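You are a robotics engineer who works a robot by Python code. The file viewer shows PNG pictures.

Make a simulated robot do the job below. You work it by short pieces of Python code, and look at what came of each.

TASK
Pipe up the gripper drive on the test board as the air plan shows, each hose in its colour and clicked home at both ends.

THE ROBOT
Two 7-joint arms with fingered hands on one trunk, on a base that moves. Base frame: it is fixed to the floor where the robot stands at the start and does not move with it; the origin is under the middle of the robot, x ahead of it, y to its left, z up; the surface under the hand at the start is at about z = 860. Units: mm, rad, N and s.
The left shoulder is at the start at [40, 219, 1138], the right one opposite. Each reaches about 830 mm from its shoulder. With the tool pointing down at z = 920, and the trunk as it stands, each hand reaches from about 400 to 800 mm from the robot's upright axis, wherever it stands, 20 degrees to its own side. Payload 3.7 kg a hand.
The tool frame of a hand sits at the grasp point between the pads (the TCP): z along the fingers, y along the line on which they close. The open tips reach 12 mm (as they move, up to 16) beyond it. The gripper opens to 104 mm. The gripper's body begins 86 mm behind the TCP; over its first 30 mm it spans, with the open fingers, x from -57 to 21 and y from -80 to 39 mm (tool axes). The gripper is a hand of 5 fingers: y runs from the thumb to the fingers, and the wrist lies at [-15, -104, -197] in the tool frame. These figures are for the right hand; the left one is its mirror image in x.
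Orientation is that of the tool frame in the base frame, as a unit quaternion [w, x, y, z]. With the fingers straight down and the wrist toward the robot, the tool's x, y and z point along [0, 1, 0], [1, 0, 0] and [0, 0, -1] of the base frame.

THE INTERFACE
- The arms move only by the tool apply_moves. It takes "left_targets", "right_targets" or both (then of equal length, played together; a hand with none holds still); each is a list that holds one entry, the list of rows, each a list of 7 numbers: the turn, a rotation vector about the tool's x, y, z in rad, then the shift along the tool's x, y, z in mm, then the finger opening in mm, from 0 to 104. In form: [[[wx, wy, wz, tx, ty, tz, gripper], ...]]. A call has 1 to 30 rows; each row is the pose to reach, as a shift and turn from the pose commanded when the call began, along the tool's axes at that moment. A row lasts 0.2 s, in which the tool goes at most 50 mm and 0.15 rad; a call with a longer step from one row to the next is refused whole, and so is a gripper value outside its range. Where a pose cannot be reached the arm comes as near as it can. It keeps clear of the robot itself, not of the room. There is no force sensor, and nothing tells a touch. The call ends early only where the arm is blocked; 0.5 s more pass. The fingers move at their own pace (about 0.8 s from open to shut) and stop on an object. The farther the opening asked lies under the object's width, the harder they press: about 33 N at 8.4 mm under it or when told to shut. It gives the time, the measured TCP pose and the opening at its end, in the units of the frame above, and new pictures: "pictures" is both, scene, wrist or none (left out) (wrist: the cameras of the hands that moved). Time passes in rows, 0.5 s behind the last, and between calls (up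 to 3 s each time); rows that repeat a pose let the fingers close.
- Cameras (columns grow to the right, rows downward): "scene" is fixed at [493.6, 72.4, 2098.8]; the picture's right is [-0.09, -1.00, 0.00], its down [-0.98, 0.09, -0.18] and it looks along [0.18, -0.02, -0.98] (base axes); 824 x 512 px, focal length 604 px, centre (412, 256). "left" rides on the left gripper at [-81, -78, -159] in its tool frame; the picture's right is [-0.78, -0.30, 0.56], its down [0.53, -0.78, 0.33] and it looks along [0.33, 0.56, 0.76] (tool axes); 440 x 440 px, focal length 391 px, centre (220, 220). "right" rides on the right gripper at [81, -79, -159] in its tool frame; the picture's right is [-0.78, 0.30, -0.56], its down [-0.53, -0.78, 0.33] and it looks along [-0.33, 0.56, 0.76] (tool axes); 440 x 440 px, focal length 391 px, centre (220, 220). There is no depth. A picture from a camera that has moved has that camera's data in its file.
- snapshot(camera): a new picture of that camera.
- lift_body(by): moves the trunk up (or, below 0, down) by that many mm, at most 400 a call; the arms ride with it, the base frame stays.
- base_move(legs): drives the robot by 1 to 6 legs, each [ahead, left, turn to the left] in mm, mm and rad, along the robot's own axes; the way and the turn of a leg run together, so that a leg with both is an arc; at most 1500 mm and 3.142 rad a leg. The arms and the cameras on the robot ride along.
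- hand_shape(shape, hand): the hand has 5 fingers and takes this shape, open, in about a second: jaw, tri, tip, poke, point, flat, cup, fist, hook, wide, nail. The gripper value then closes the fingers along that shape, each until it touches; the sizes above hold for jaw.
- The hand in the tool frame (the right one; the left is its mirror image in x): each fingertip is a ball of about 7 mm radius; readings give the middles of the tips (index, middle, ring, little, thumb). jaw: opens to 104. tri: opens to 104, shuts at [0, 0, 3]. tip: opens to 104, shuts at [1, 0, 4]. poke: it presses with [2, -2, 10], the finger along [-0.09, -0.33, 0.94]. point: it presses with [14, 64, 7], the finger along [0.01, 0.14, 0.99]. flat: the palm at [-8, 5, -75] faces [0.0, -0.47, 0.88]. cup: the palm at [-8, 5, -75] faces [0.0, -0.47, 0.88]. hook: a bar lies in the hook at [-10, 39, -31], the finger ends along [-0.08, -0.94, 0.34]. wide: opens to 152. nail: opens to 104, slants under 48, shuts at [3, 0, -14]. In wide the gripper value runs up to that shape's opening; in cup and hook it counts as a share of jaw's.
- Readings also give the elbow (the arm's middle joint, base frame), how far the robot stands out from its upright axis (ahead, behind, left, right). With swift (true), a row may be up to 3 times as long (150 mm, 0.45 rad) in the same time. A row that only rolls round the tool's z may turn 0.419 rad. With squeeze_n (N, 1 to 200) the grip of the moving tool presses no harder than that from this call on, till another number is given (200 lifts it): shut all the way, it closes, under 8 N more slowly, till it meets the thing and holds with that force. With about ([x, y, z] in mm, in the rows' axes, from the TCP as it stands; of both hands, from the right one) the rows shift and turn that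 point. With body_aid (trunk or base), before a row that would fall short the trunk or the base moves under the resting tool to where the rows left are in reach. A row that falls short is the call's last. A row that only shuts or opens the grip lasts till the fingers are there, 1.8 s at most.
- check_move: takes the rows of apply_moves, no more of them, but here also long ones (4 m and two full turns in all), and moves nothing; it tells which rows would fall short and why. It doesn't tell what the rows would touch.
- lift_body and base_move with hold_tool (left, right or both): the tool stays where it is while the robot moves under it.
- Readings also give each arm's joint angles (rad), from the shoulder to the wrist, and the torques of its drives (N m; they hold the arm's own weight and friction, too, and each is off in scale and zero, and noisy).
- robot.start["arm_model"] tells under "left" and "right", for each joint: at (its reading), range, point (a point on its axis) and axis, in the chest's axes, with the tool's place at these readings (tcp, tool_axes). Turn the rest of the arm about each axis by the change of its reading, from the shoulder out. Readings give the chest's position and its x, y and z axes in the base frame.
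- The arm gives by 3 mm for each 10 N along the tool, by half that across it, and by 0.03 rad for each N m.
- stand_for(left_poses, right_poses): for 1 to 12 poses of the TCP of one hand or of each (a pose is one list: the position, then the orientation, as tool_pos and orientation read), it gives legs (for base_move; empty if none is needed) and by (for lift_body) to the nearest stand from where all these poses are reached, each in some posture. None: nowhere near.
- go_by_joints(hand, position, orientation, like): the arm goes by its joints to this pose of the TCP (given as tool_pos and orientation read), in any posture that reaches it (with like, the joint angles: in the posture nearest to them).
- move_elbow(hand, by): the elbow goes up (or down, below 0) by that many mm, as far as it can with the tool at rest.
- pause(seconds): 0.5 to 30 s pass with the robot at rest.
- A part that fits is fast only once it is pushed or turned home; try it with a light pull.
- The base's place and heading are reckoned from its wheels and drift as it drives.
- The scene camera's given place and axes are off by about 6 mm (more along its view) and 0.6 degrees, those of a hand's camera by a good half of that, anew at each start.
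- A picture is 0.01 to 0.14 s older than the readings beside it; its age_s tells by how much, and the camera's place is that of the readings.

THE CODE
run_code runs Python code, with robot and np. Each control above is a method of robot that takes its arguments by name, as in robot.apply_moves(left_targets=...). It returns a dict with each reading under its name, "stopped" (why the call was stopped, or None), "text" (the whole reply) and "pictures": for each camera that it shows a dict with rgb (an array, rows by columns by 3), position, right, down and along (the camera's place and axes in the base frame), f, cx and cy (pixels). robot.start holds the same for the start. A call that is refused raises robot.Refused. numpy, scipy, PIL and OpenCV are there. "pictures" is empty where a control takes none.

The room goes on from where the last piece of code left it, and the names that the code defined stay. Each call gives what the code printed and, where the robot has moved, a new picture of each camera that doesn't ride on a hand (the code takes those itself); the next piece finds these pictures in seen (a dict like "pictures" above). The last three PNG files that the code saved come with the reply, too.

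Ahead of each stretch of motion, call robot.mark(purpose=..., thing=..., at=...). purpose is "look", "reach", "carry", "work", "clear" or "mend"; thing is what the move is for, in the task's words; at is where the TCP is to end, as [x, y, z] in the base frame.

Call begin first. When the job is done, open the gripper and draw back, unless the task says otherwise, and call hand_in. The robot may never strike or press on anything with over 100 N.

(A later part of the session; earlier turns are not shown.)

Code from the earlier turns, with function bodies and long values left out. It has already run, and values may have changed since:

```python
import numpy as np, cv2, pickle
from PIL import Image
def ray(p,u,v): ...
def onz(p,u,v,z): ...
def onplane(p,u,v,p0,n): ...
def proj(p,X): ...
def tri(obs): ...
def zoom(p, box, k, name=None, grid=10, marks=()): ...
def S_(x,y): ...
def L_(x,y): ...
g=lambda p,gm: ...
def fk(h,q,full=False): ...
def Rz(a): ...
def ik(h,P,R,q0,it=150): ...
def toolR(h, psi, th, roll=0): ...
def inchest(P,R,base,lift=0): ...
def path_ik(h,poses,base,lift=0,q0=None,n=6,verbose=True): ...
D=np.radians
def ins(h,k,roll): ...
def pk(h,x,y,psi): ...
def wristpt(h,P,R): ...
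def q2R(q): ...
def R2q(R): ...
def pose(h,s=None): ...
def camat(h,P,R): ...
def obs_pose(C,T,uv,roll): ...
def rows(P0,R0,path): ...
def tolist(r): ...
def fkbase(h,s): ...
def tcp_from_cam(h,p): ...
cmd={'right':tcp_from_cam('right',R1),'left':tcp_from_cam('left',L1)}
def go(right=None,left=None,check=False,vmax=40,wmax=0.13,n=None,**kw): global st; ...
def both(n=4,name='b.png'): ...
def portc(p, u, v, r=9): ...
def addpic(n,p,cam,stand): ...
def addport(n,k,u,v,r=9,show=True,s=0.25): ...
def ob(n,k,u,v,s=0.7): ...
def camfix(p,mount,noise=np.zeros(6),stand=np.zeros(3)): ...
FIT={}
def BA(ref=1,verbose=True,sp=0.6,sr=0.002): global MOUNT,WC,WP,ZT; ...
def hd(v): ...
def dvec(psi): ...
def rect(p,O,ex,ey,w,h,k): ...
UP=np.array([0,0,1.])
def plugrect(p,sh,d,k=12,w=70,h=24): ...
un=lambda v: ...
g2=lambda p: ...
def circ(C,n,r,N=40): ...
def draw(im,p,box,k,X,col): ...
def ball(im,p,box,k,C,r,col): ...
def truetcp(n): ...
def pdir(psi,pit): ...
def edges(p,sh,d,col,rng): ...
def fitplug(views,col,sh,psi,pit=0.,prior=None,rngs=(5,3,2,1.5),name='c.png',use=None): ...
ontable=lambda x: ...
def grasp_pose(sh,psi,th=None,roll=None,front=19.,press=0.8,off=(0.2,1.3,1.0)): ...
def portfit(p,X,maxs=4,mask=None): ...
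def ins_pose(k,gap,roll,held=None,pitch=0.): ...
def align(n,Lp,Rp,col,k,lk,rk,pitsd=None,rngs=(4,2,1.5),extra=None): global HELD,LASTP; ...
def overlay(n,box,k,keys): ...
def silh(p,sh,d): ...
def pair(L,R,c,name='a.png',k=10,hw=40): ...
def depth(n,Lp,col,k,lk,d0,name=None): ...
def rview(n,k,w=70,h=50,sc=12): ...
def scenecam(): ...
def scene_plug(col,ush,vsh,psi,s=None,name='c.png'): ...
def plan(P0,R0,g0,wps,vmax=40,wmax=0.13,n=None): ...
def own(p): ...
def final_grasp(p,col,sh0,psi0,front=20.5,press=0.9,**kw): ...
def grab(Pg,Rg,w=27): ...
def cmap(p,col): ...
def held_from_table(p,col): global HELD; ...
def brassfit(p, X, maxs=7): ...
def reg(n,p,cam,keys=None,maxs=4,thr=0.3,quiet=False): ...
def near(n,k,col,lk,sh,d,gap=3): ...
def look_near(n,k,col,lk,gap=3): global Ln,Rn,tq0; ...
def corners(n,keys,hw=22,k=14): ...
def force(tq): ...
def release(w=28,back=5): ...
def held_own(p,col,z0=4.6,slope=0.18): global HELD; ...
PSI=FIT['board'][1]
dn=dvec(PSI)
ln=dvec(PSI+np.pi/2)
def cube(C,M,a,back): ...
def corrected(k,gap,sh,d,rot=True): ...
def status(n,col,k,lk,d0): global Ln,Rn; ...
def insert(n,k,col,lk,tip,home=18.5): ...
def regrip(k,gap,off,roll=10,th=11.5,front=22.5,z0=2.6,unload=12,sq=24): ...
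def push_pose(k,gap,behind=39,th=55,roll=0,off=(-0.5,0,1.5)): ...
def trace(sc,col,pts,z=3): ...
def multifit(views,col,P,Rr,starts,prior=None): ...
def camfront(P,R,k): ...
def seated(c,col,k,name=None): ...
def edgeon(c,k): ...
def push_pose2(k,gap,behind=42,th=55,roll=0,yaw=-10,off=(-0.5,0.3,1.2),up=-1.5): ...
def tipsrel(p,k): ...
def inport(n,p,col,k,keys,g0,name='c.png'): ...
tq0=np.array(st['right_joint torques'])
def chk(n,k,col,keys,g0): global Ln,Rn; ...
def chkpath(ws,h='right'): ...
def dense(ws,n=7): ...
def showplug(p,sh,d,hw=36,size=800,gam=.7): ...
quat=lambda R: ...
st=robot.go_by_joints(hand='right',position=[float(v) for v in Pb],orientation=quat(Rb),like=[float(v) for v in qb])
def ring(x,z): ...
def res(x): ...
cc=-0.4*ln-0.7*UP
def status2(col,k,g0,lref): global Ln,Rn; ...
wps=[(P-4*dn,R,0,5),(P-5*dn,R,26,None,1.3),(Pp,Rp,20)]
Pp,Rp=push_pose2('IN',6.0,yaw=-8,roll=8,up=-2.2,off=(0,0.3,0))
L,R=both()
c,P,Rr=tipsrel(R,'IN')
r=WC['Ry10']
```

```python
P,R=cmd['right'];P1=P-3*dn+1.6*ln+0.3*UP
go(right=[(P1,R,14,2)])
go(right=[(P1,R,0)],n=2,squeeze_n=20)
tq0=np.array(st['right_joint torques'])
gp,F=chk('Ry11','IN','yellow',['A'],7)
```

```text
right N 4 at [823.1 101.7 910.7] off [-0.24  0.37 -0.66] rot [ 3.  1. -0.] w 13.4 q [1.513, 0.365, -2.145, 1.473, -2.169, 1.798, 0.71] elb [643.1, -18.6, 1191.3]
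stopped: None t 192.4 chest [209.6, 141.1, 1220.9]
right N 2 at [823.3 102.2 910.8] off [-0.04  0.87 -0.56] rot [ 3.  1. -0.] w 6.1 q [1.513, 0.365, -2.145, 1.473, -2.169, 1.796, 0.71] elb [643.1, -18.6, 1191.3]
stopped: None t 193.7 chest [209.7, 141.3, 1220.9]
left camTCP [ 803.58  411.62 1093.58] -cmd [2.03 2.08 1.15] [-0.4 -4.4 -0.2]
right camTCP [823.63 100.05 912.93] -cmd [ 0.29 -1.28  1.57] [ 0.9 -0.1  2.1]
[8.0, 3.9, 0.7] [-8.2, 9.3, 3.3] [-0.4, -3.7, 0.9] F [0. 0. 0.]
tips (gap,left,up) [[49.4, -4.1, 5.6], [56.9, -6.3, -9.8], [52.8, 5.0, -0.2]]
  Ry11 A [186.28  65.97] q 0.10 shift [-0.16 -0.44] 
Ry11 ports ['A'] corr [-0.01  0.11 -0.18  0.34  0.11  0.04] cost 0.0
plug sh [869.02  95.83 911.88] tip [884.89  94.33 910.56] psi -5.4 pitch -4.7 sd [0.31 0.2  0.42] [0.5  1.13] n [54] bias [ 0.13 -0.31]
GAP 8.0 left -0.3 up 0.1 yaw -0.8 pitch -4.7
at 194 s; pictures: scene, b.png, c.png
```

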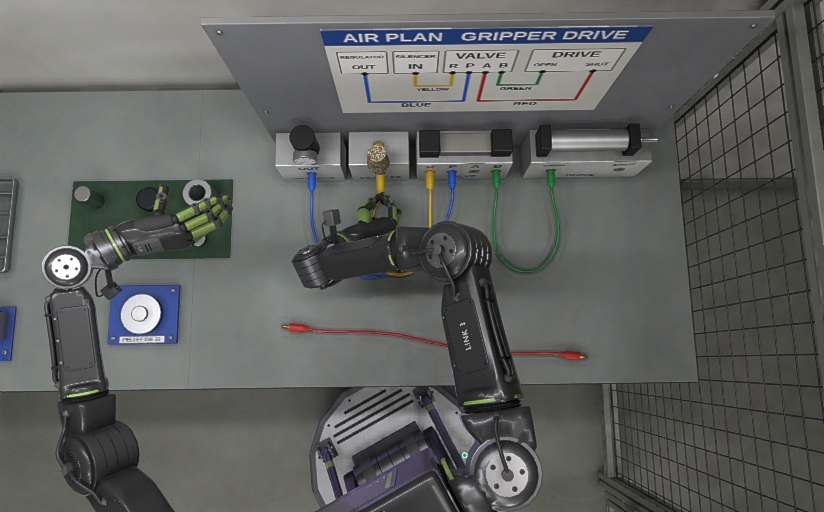

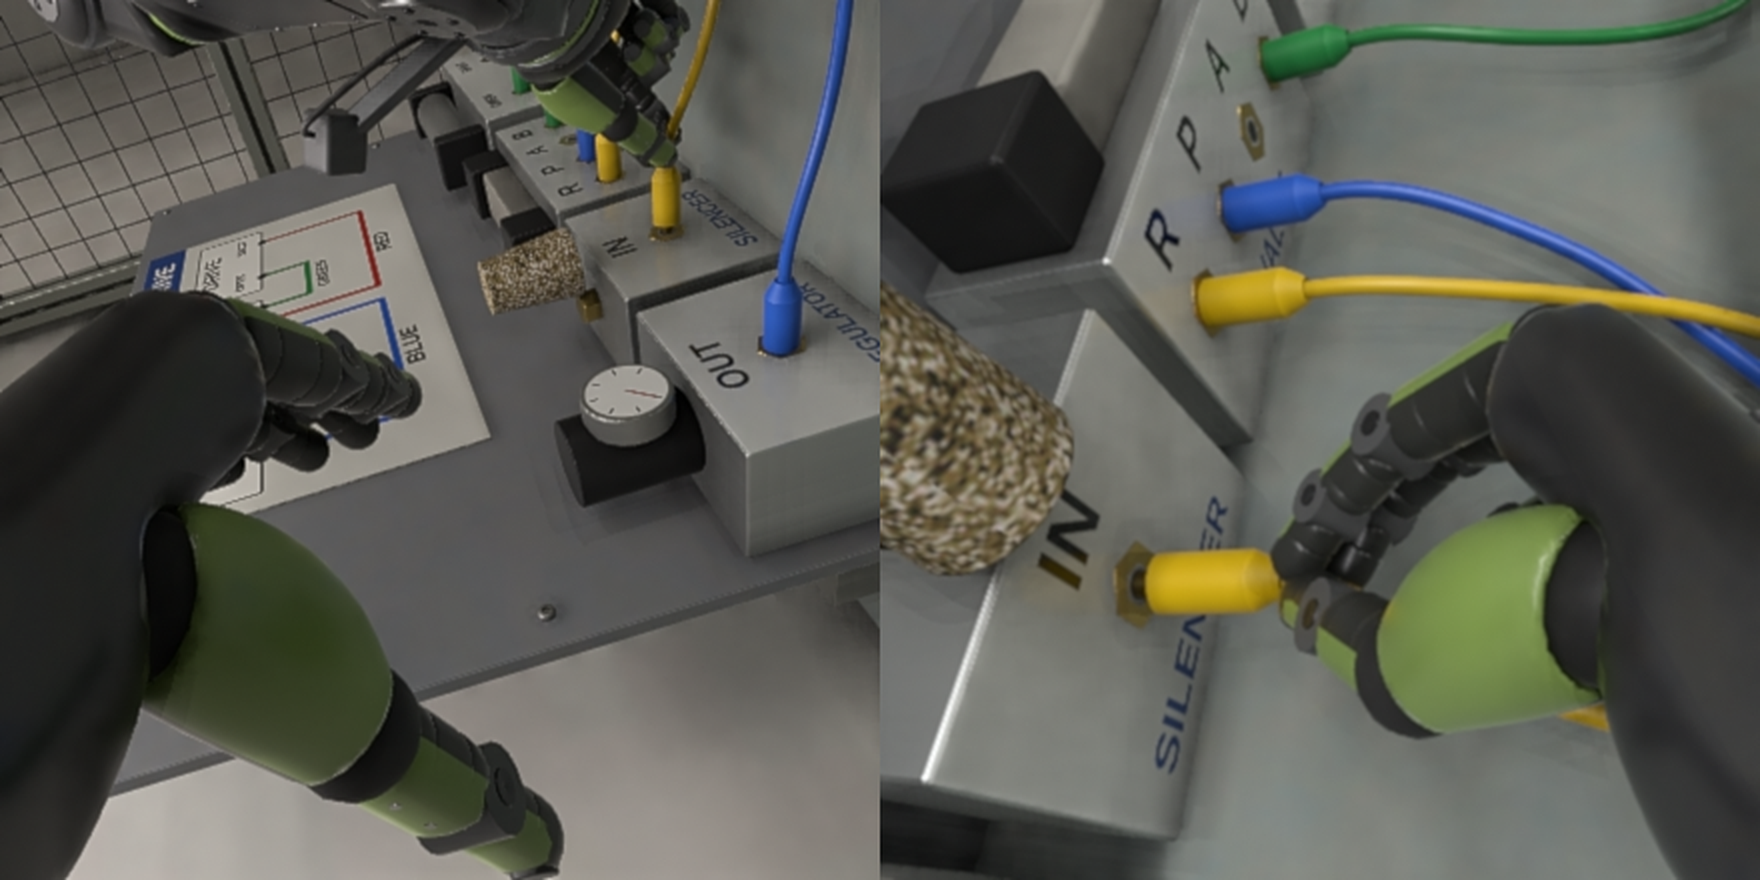

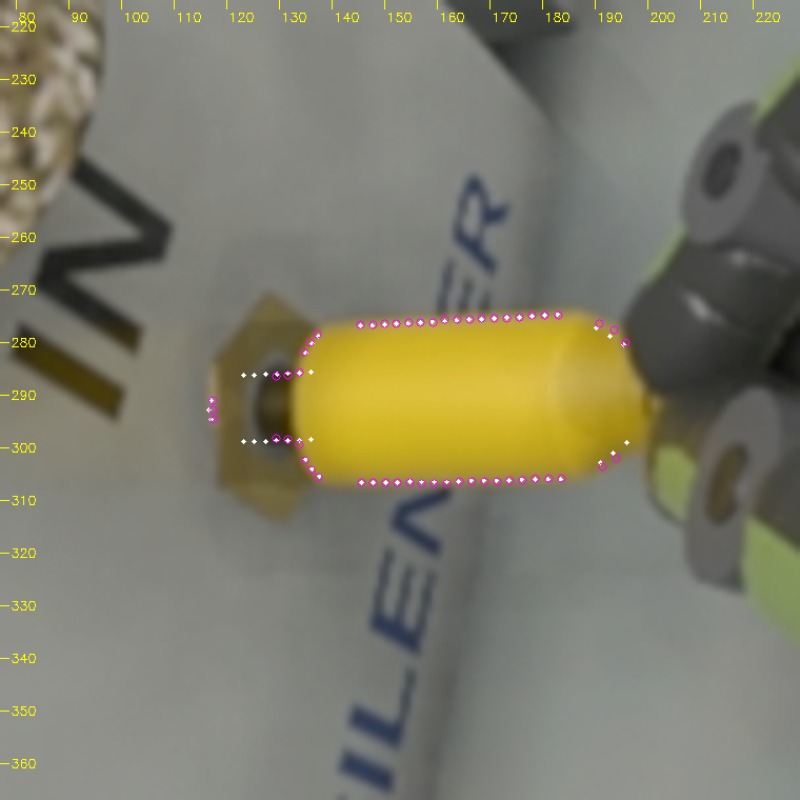

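```python
P,R=cmd['right']
go(right=[(P+8*dn-0.6*UP,R,0,2.7),(P+25*dn+2.7*UP+0.3*ln,R,0,2.5)],squeeze_n=25)
gp,F=chk('Ry12','IN','yellow',['A'],1)
```

```text
right N 12 at [830.7 101.9 916.3] off [-17.58   2.28   2.24] rot [ 0. 18. -4.] w 3.8 q [1.515, 0.36, -2.142, 1.41, -2.159, 1.765, 0.648] elb [642.9, -18.0, 1197.3]
stopped: None t 196.5 chest [200.9, 141.6, 1221.1]
left camTCP [ 798.52  412.91 1094.1 ] -cmd [-3.03  3.37  1.67] [-0.6 -7.9 -1.8]
right camTCP [832.79 100.64 916.92] -cmd [-15.49   1.02   2.86] [-1.6 17.4 -0.8]
[6.9, 3.3, 1.7] [-6.5, 8.5, 3.2] [-0.4, -3.7, 0.9] F [35.7  1.6 -6.2]
tips (gap,left,up) [[40.8, -2.5, 8.9], [47.9, -5.1, -3.4], [44.6, 5.8, 4.5]]
  Ry12 A [197.38  67.68] q 0.06 shift [-0.76  0.51] 
Ry12 ports ['A'] corr [-0.41 -0.17  0.04 -0.21  0.34 -0.63] cost 0.2
plug sh [880.    95.22 911.82] tip [895.95  93.96 912.21] psi -4.5 pitch 1.4 sd [0.31 0.2  0.37] [0.73 1.74] n [38] bias [0.1  0.04]
GAP -3.0 left -0.0 up 0.0 yaw 0.1 pitch 1.4
at 197 s; pictures: scene, b.png, c.png
```

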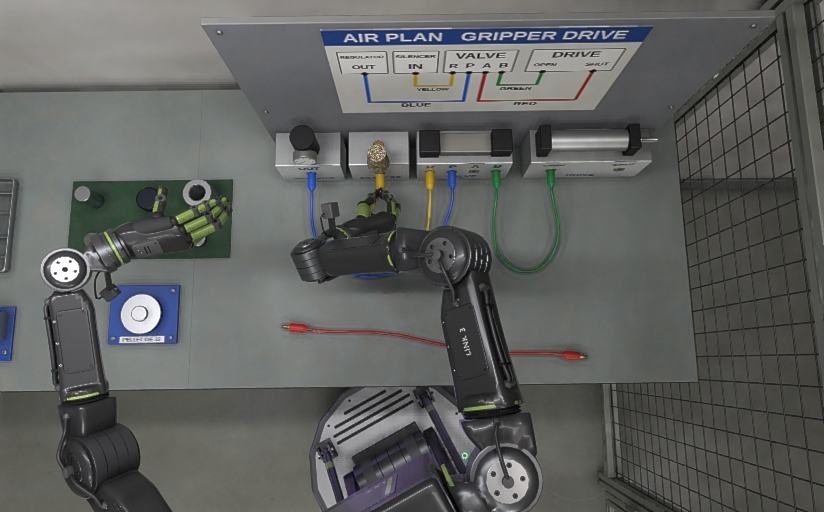

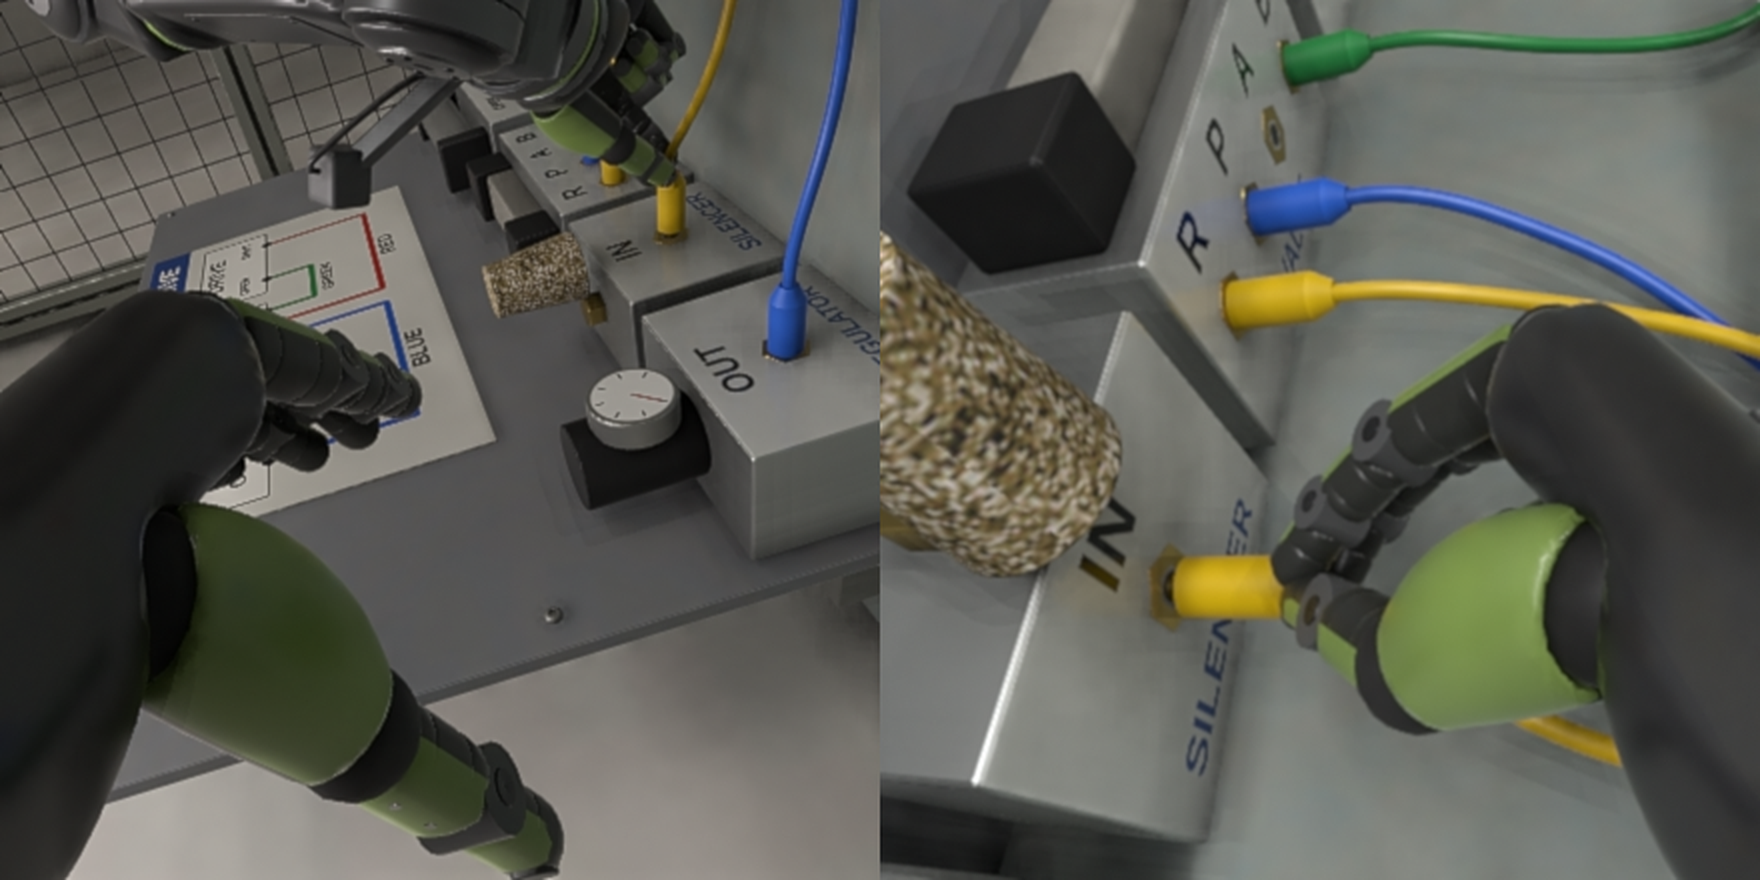

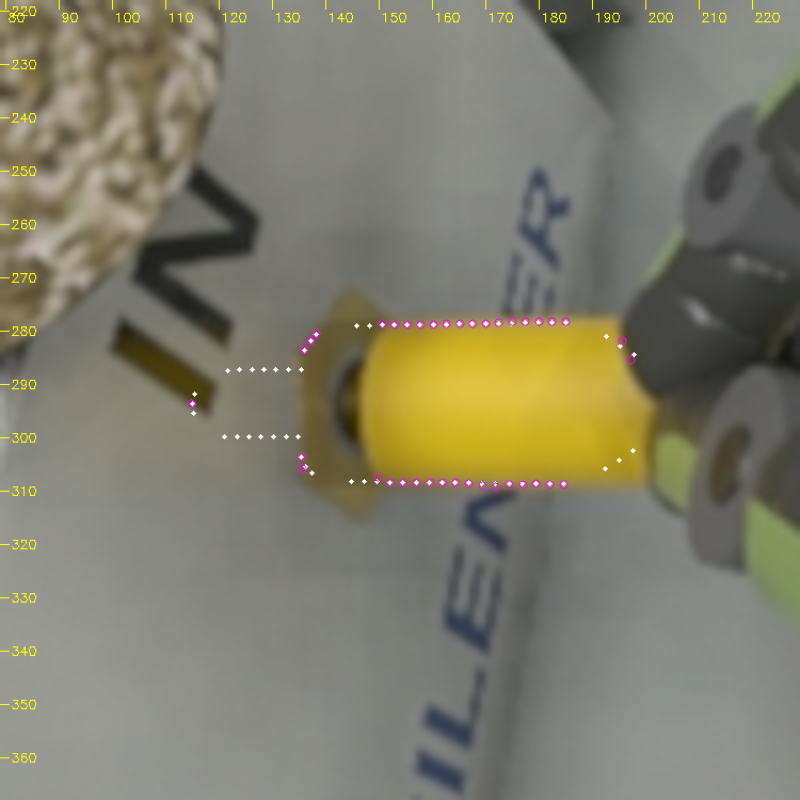

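```python
r=WC['Ry12']
l0=camfix(Ln,MOUNT['left'],np.array(FIT[('n','Ly8')]))
so=seated(l0,'blue','OUT')
sh,psi,pit=fitplug([r,l0],'yellow',WP['IN']-5*dn,PSI,0.,prior=lambda x:[((x[:3]-WP['IN'])@ln)/.5,(x[2]-WP['IN'][2])/.5],rngs=(2,1.5,1.5),use=lambda j,e:silh((r,l0)[j],WP['IN'],dn)[2][e[0]] in(0,3))
v=sh-WP['IN'];print('GAP %.1f left %.1f up %.1f yaw %.1f pitch %.1f'%(-v@dn,v@ln,v[2],np.degrees(psi-PSI),np.degrees(pit)))
Image.fromarray(np.hstack([showplug(l0,WP['IN']-5*dn,dn,hw=50),showplug(r,WP['IN']-5*dn,dn,hw=50)])).save('a.png')
```

```text
plug sh [884.95 238.23 911.89] tip [900.94 237.7  912.37] psi -1.9 pitch 1.7 sd [0.46 0.35 0.1 ] [2.12 1.06] n [46] bias [0.14 0.  ]
OUT seated seen at fwd -3.56 left 3.41
plug sh [873.13  95.21 910.15] tip [889.05  94.35 911.47] psi -3.1 pitch 4.7 sd [0.29 0.29 0.64] [0.74 1.61] n [39, 19] bias [ 0.28 -0.    0.26  0.  ]
GAP 3.8 left -0.6 up -1.7 yaw 1.5 pitch 4.7
at 197 s; pictures: c.png, a.png
```

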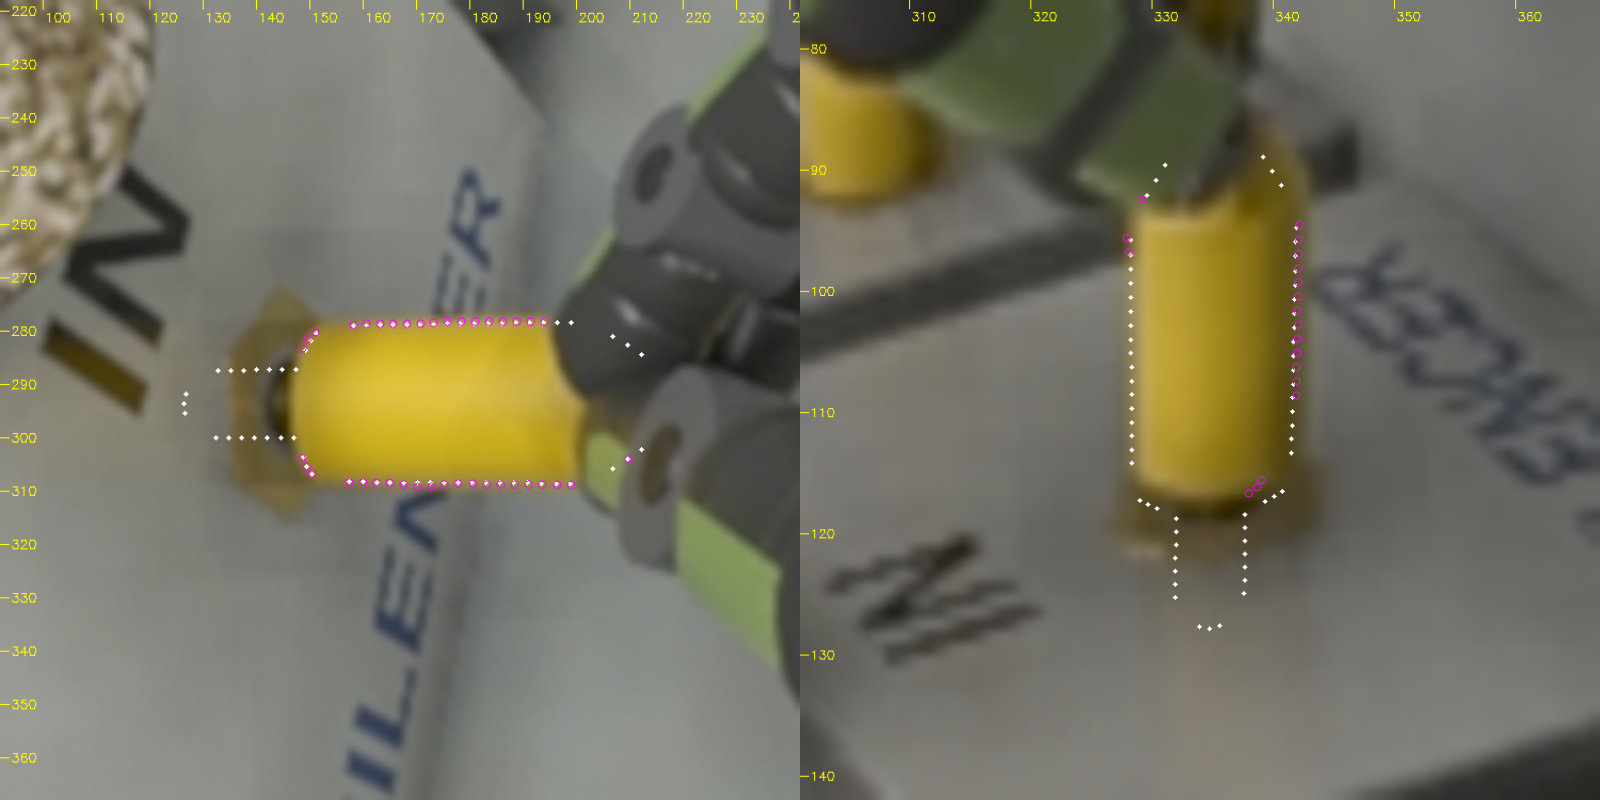

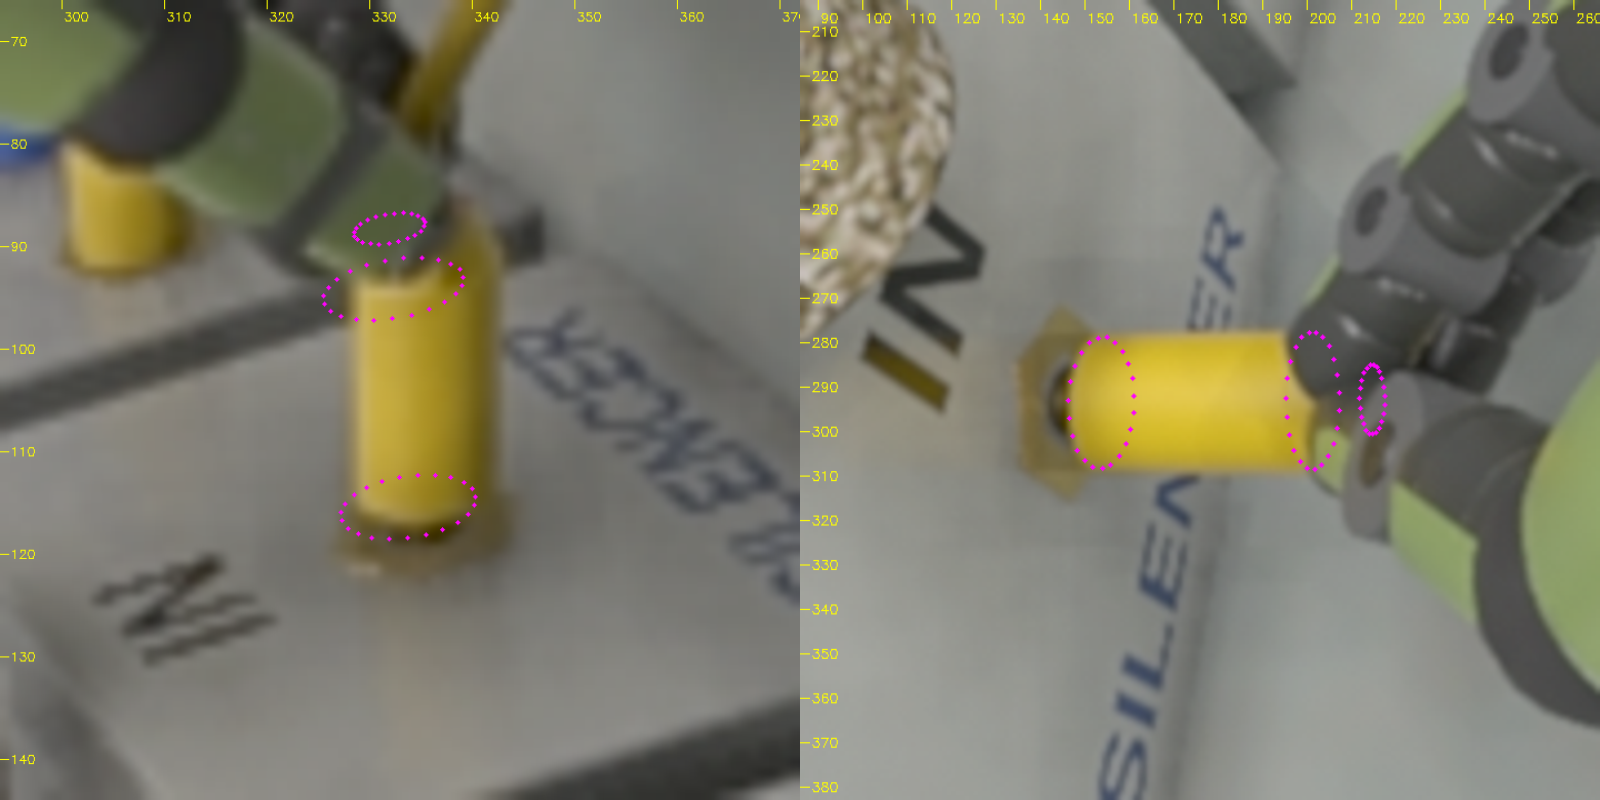

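```python
P,R=cmd['right']
go(right=[(P-2.5*dn+5*UP-0.5*ln,R,0,1.0)])
Ln,Rn=both();F=force(tq0);print(F.round(1),st['right_fingertips']);c,P,Rr=tipsrel(Rn,'IN')
r=reg('Ry13',Rn,'right',['A'],maxs=6,thr=0.35)
Image.fromarray(showplug(r,WP['IN'],dn,hw=45)).save('a.png')
```

```text
right N 8 at [836.4 102.1 918.1] off [-9.35  2.78 -0.96] rot [ 1. 15. -1.] w 3.3 q [1.524, 0.363, -2.14, 1.414, -2.161, 1.766, 0.642] elb [643.3, -13.8, 1196.5]
stopped: None t 198.8 chest [204.4, 141.3, 1219.8]
left camTCP [ 801.91  412.86 1093.05] -cmd [0.36 3.32 0.62] [ 0.6 -5.9 -1.3]
right camTCP [836.76 100.32 918.18] -cmd [-8.99  1.   -0.88] [ 0.2 14.5 -1.2]
[21.5 -0.2 -0.2] [[6.9, 2.5, 1.5], [-6.5, 8.5, 3.2], [-25.8, -4.0, -66.0], [-37.3, -4.7, -70.1], [-0.4, -3.7, 0.9]]
tips (gap,left,up) [[36.0, -1.4, 10.7], [43.0, -4.7, -1.9], [39.7, 6.1, 6.0]]
  Ry13 A [203.79  68.19] q 0.04 shift [0.72 1.03] 
Ry13 ports ['A'] corr [ 0.21 -0.26  0.49 -0.89 -0.41  0.16] cost 0.4
at 199 s; pictures: scene, b.png, a.png
```

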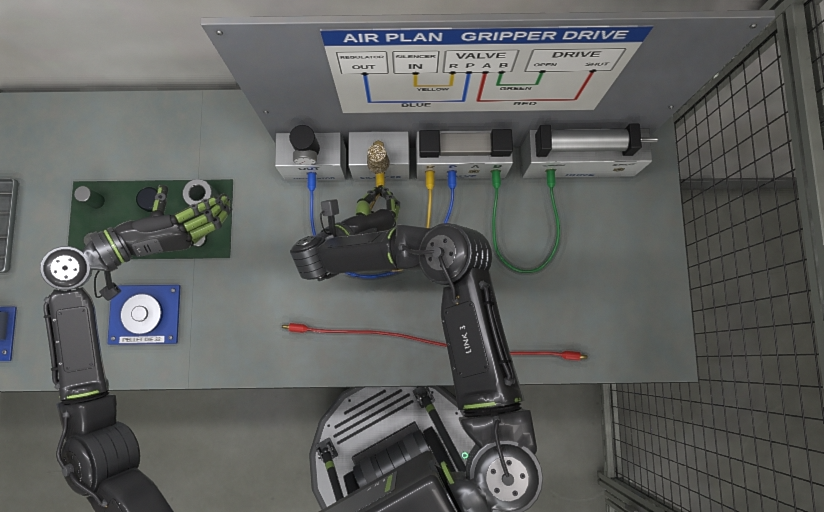

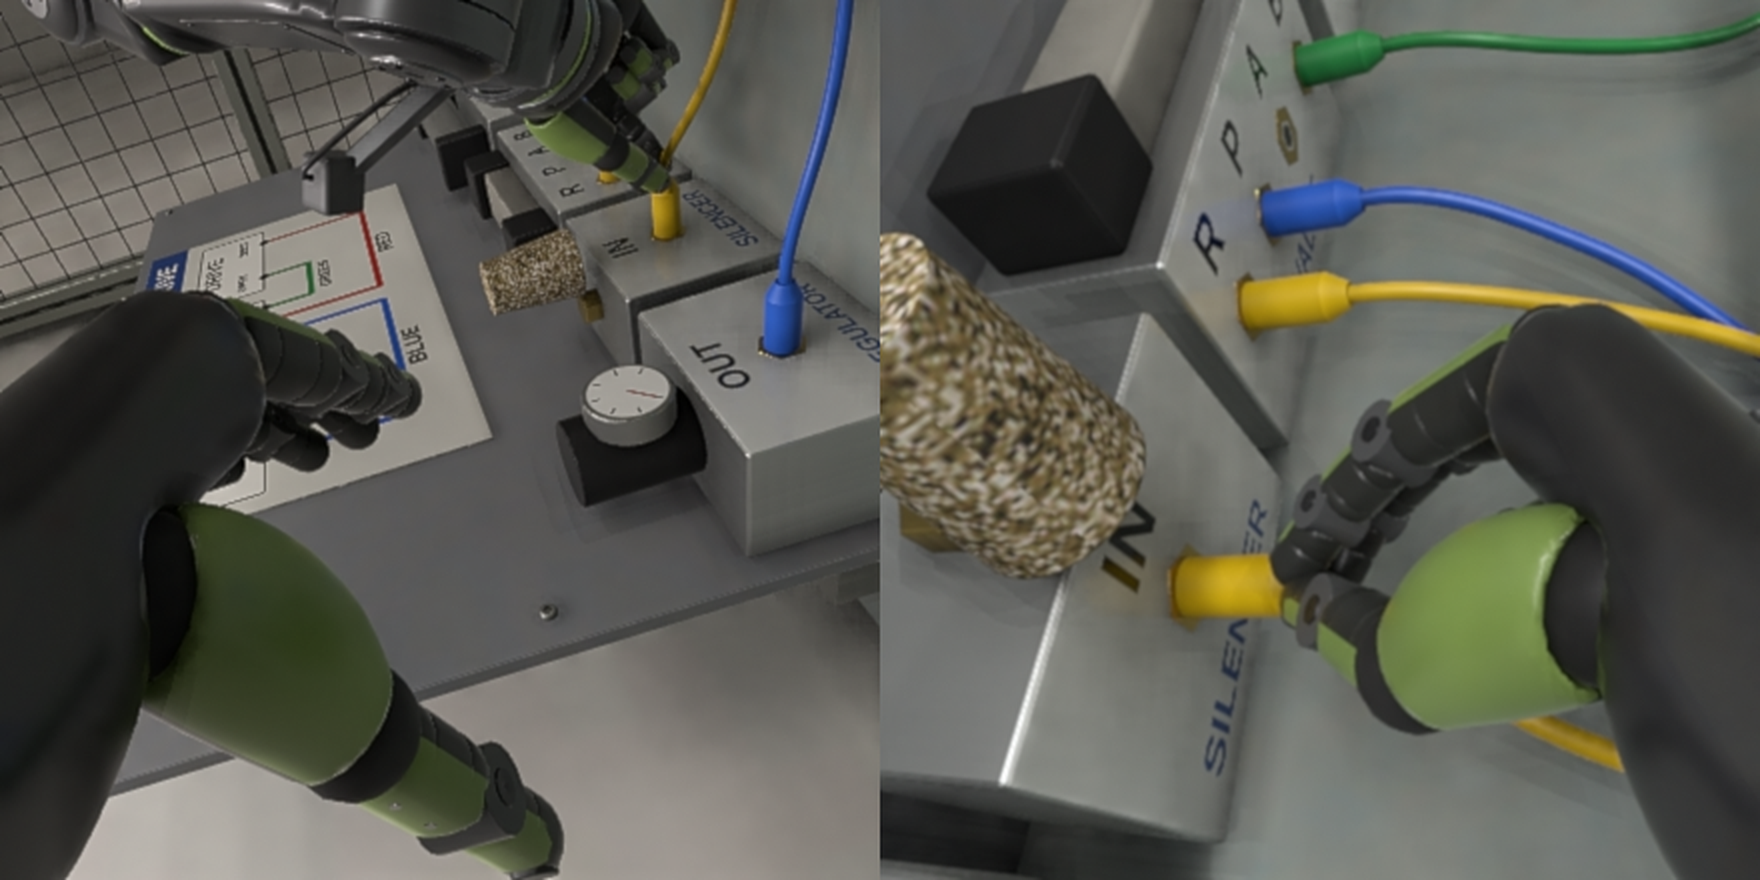

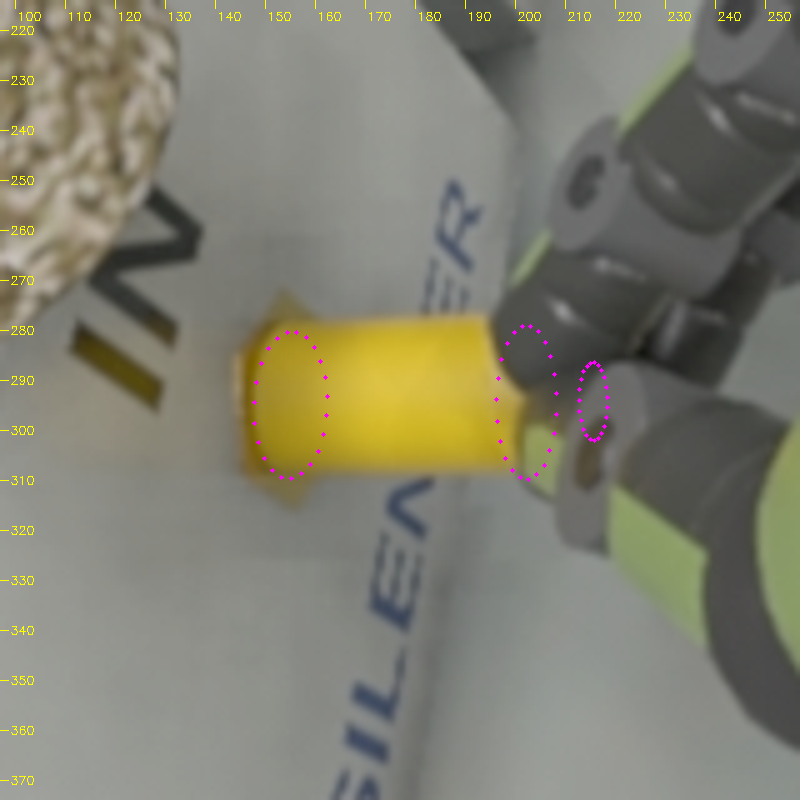

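```python
P,R=cmd['right']
robot.mark(purpose="work",thing="yellow hose plug in IN, light pull",at=[float(v) for v in P-25*dn-6*UP])
go(right=[(P-12*dn-2*UP,R,0,6),(P-25*dn-6*UP,R,0,3.3)])
Ln,Rn=both();F=force(tq0);print(F.round(1),st['right_fingertips']);c,P,Rr=tipsrel(Rn,'IN')
r=reg('Ry14',Rn,'right',['A'],maxs=6,thr=0.35)
Image.fromarray(showplug(r,WP['IN'],dn,hw=45)).save('a.png')
sc=scenecam();rl=scene_plug('red',289,327,80,sc,name=None);rr=scene_plug('red',580,356,-100,sc,name=None)
```

```text
right N 8 at [826.4 101.2 913.8] off [ 5.57 -0.13  0.74] rot [ 3. -6. -3.] w 1.7 q [1.517, 0.368, -2.143, 1.478, -2.176, 1.803, 0.716] elb [644.1, -18.1, 1194.7]
stopped: None t 200.7 chest [211.7, 142.1, 1222.5]
left camTCP [ 804.6   411.53 1091.16] -cmd [ 3.05  1.98 -1.27] [ 0.5 -3.7 -0.8]
right camTCP [825.8   99.01 914.58] -cmd [ 4.96 -2.32  1.51] [ 2.3 -9.3 -0.4]
[-10.   -0.8  -2.9] [[6.4, 2.7, 2.5], [-14.6, 4.9, 2.6], [-25.8, -4.0, -66.0], [-37.3, -4.7, -70.1], [-0.1, -3.8, 1.8]]
tips (gap,left,up) [[45.9, -3.5, 5.8], [57.6, -1.5, -11.7], [49.2, 4.2, 1.8]]
  Ry14 A [190.15  68.79] q 0.08 shift [1.03 0.33] 
Ry14 ports ['A'] corr [ 0.42 -0.04  0.32 -0.46 -0.53  0.54] cost 0.3
plug sh [583.61 305.22 870.6 ] tip [586.79 320.9  870.6 ] psi 78.6 pitch -0.0 sd [0.18 0.35 0.05] [0.59 0.11] n [63] bias [0.02 0.19]
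plug sh [ 470.69 -268.21  870.6 ] tip [ 467.59 -283.91  870.6 ] psi -101.2 pitch -0.0 sd [0.18 0.44 0.05] [0.62 0.11] n [62] bias [0.06 0.22]
at 201 s; pictures: scene, b.png, a.png
```

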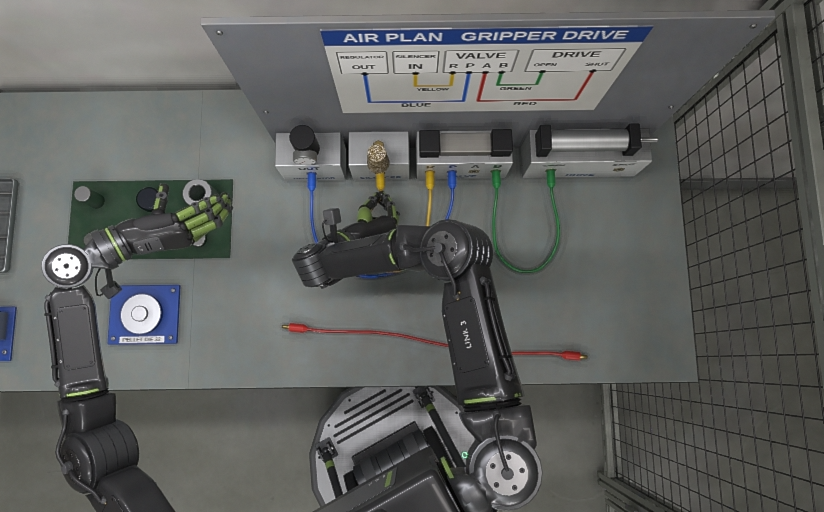

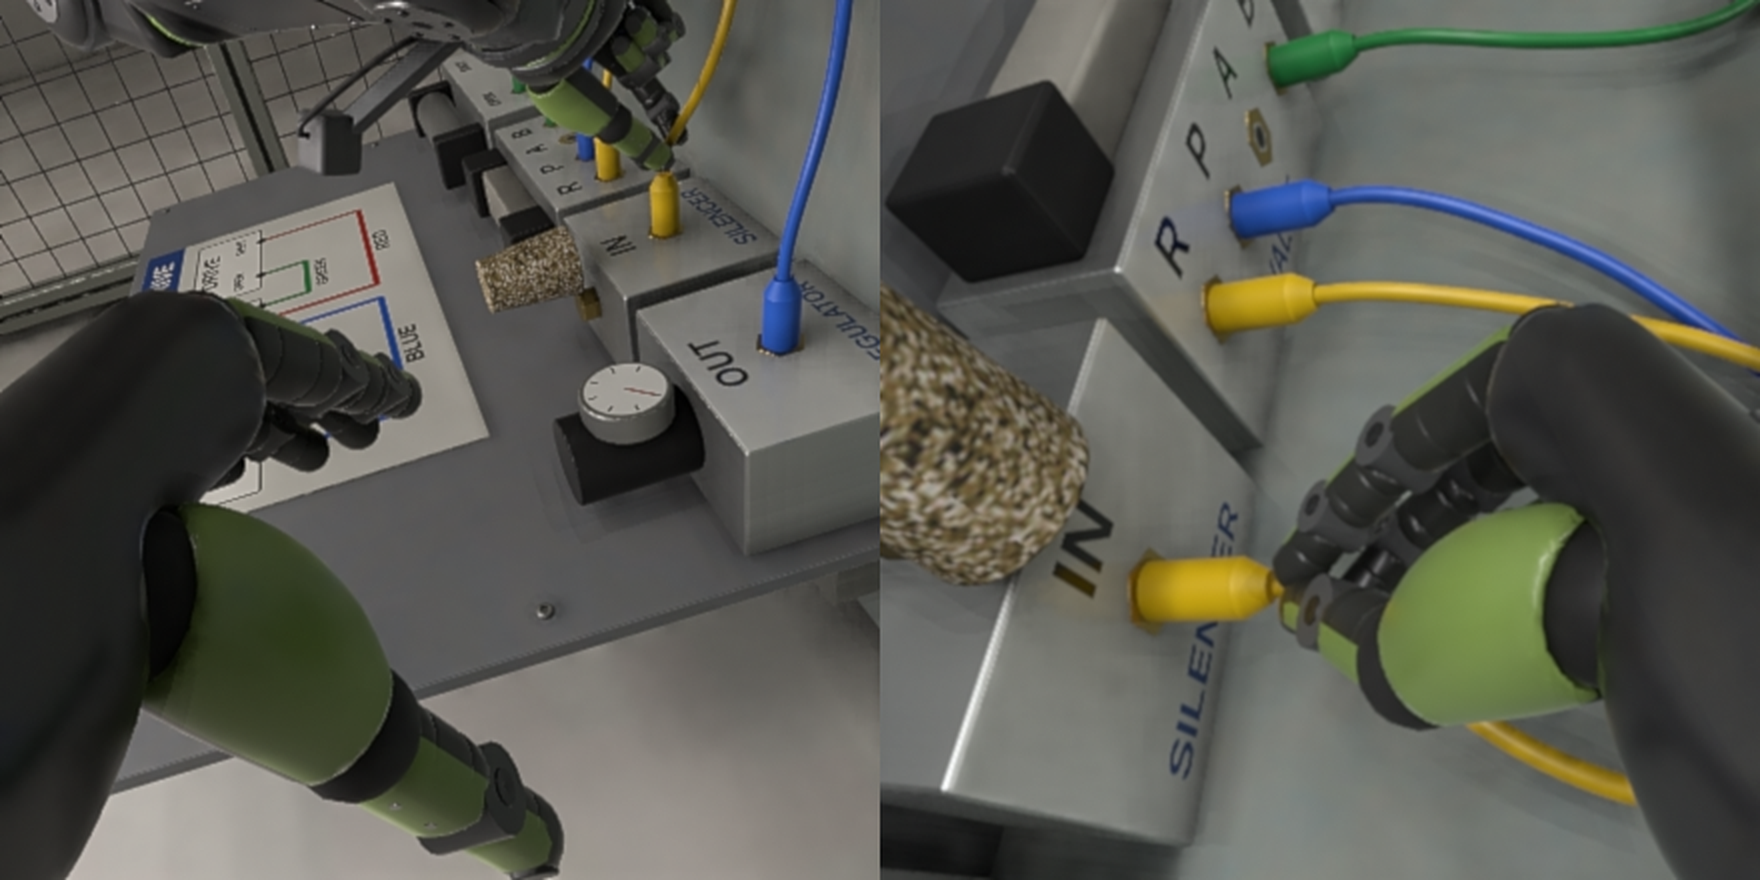

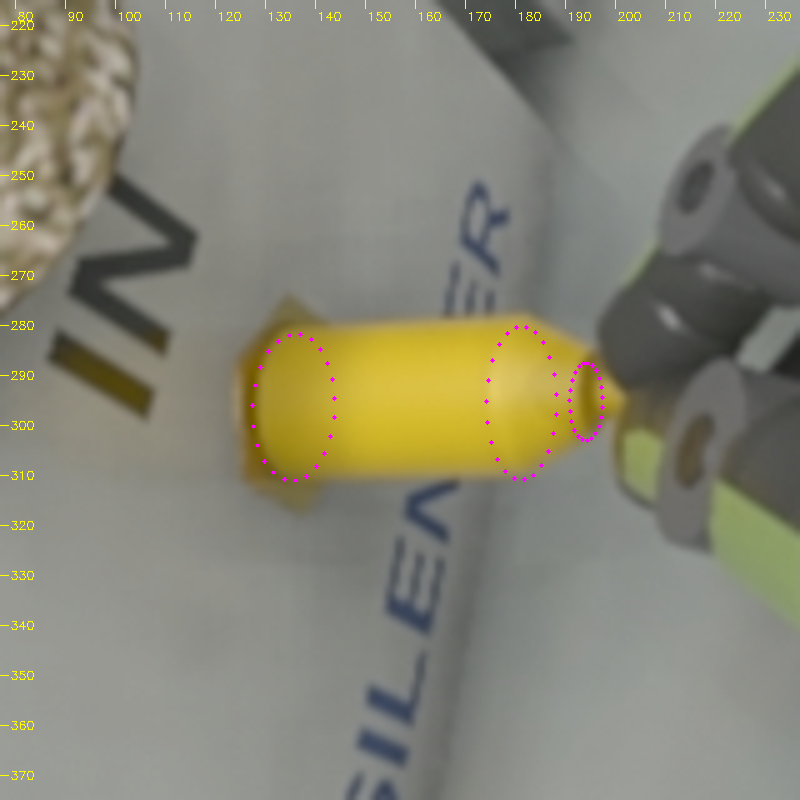

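```python
P,R=cmd['right']
Pg,Rg=grasp_pose(rl[0],rl[1],front=20.5,off=(0.3,0.5,0.8))
robot.mark(purpose="clear",thing="yellow hose plug in IN",at=[float(v) for v in P+30*UP])
go(right=[(P+4*dn,R,0,6),(P+4*dn,R,28,None,1.3)],n=3)
THING="red hose, left plug"
wps=[(P-4*dn+30*UP,toolR('right',PSI-D(3),D(48),D(8)),34),(np.array([725,180,975.]),toolR('right',D(30),D(25),D(5)),34),(Pg+[8,-4,48],Rg,34),(Pg+[0,0,23],Rg,34,10)]
go(right=wps,check=True)
```

```text
right N 3 at [825.2 100.9 912.8] off [ 0.38 -0.11 -0.26] rot [ 3.  1. -0.] w 29.9 q [1.515, 0.368, -2.142, 1.471, -2.171, 1.798, 0.703] elb [644.1, -18.1, 1194.7]
stopped: None t 202.2 chest [208.5, 140.9, 1220.9]
19 every row is in reach
right fingertips at the last pose, as now bent (base frame): [[602.0, 290.0, 895.0], [598.0, 273.0, 892.0], [563.0, 253.0, 946.0], [558.0, 242.0, 950.0], [557.0, 290.0, 891.0]]
at 202 s; pictures: scene
```

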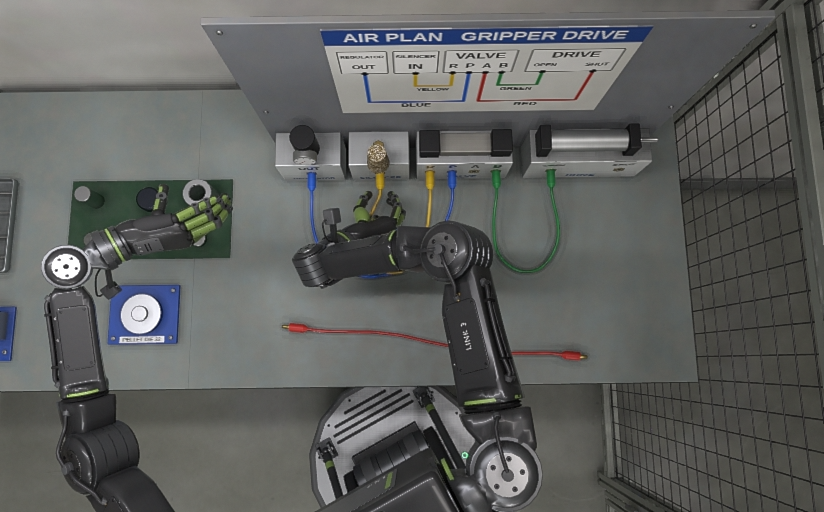

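```python
robot.mark(purpose="reach",thing=THING,at=[float(v) for v in Pg])
go(right=wps,squeeze_n=10)
L,R=both()
Pg2,Rg2=final_grasp(R,'red',rl[0],rl[1])
```

```text
right N 19 at [578.8 285.3 895.1] off [-0.21  0.62 -0.84] rot [-2.  2. -3.] w 33.9 q [1.604, 0.091, -2.105, 2.025, -2.274, 1.649, -0.396] elb [625.6, 67.4, 1222.0]
stopped: None t 206.5 chest [208.3, 142.2, 1220.7]
left camTCP [ 803.56  413.01 1093.79] -cmd [2.   3.46 1.37] [-0.1 -5.5 -0.3]
right camTCP [579.09 285.11 895.52] -cmd [ 0.08  0.44 -0.42] [ 0.1  0.7 -2.3]
plug sh [582.08 306.66 870.6 ] tip [585.16 322.36 870.6 ] psi 78.9 pitch -0.0 sd [0.06 0.15 0.05] [0.19 0.11] n [60] bias [ 0.27 -0.15]
off [-0.07  0.53  0.29] move [ -1.03   1.38 -22.59]
at 206 s; pictures: scene, b.png, c.png
```

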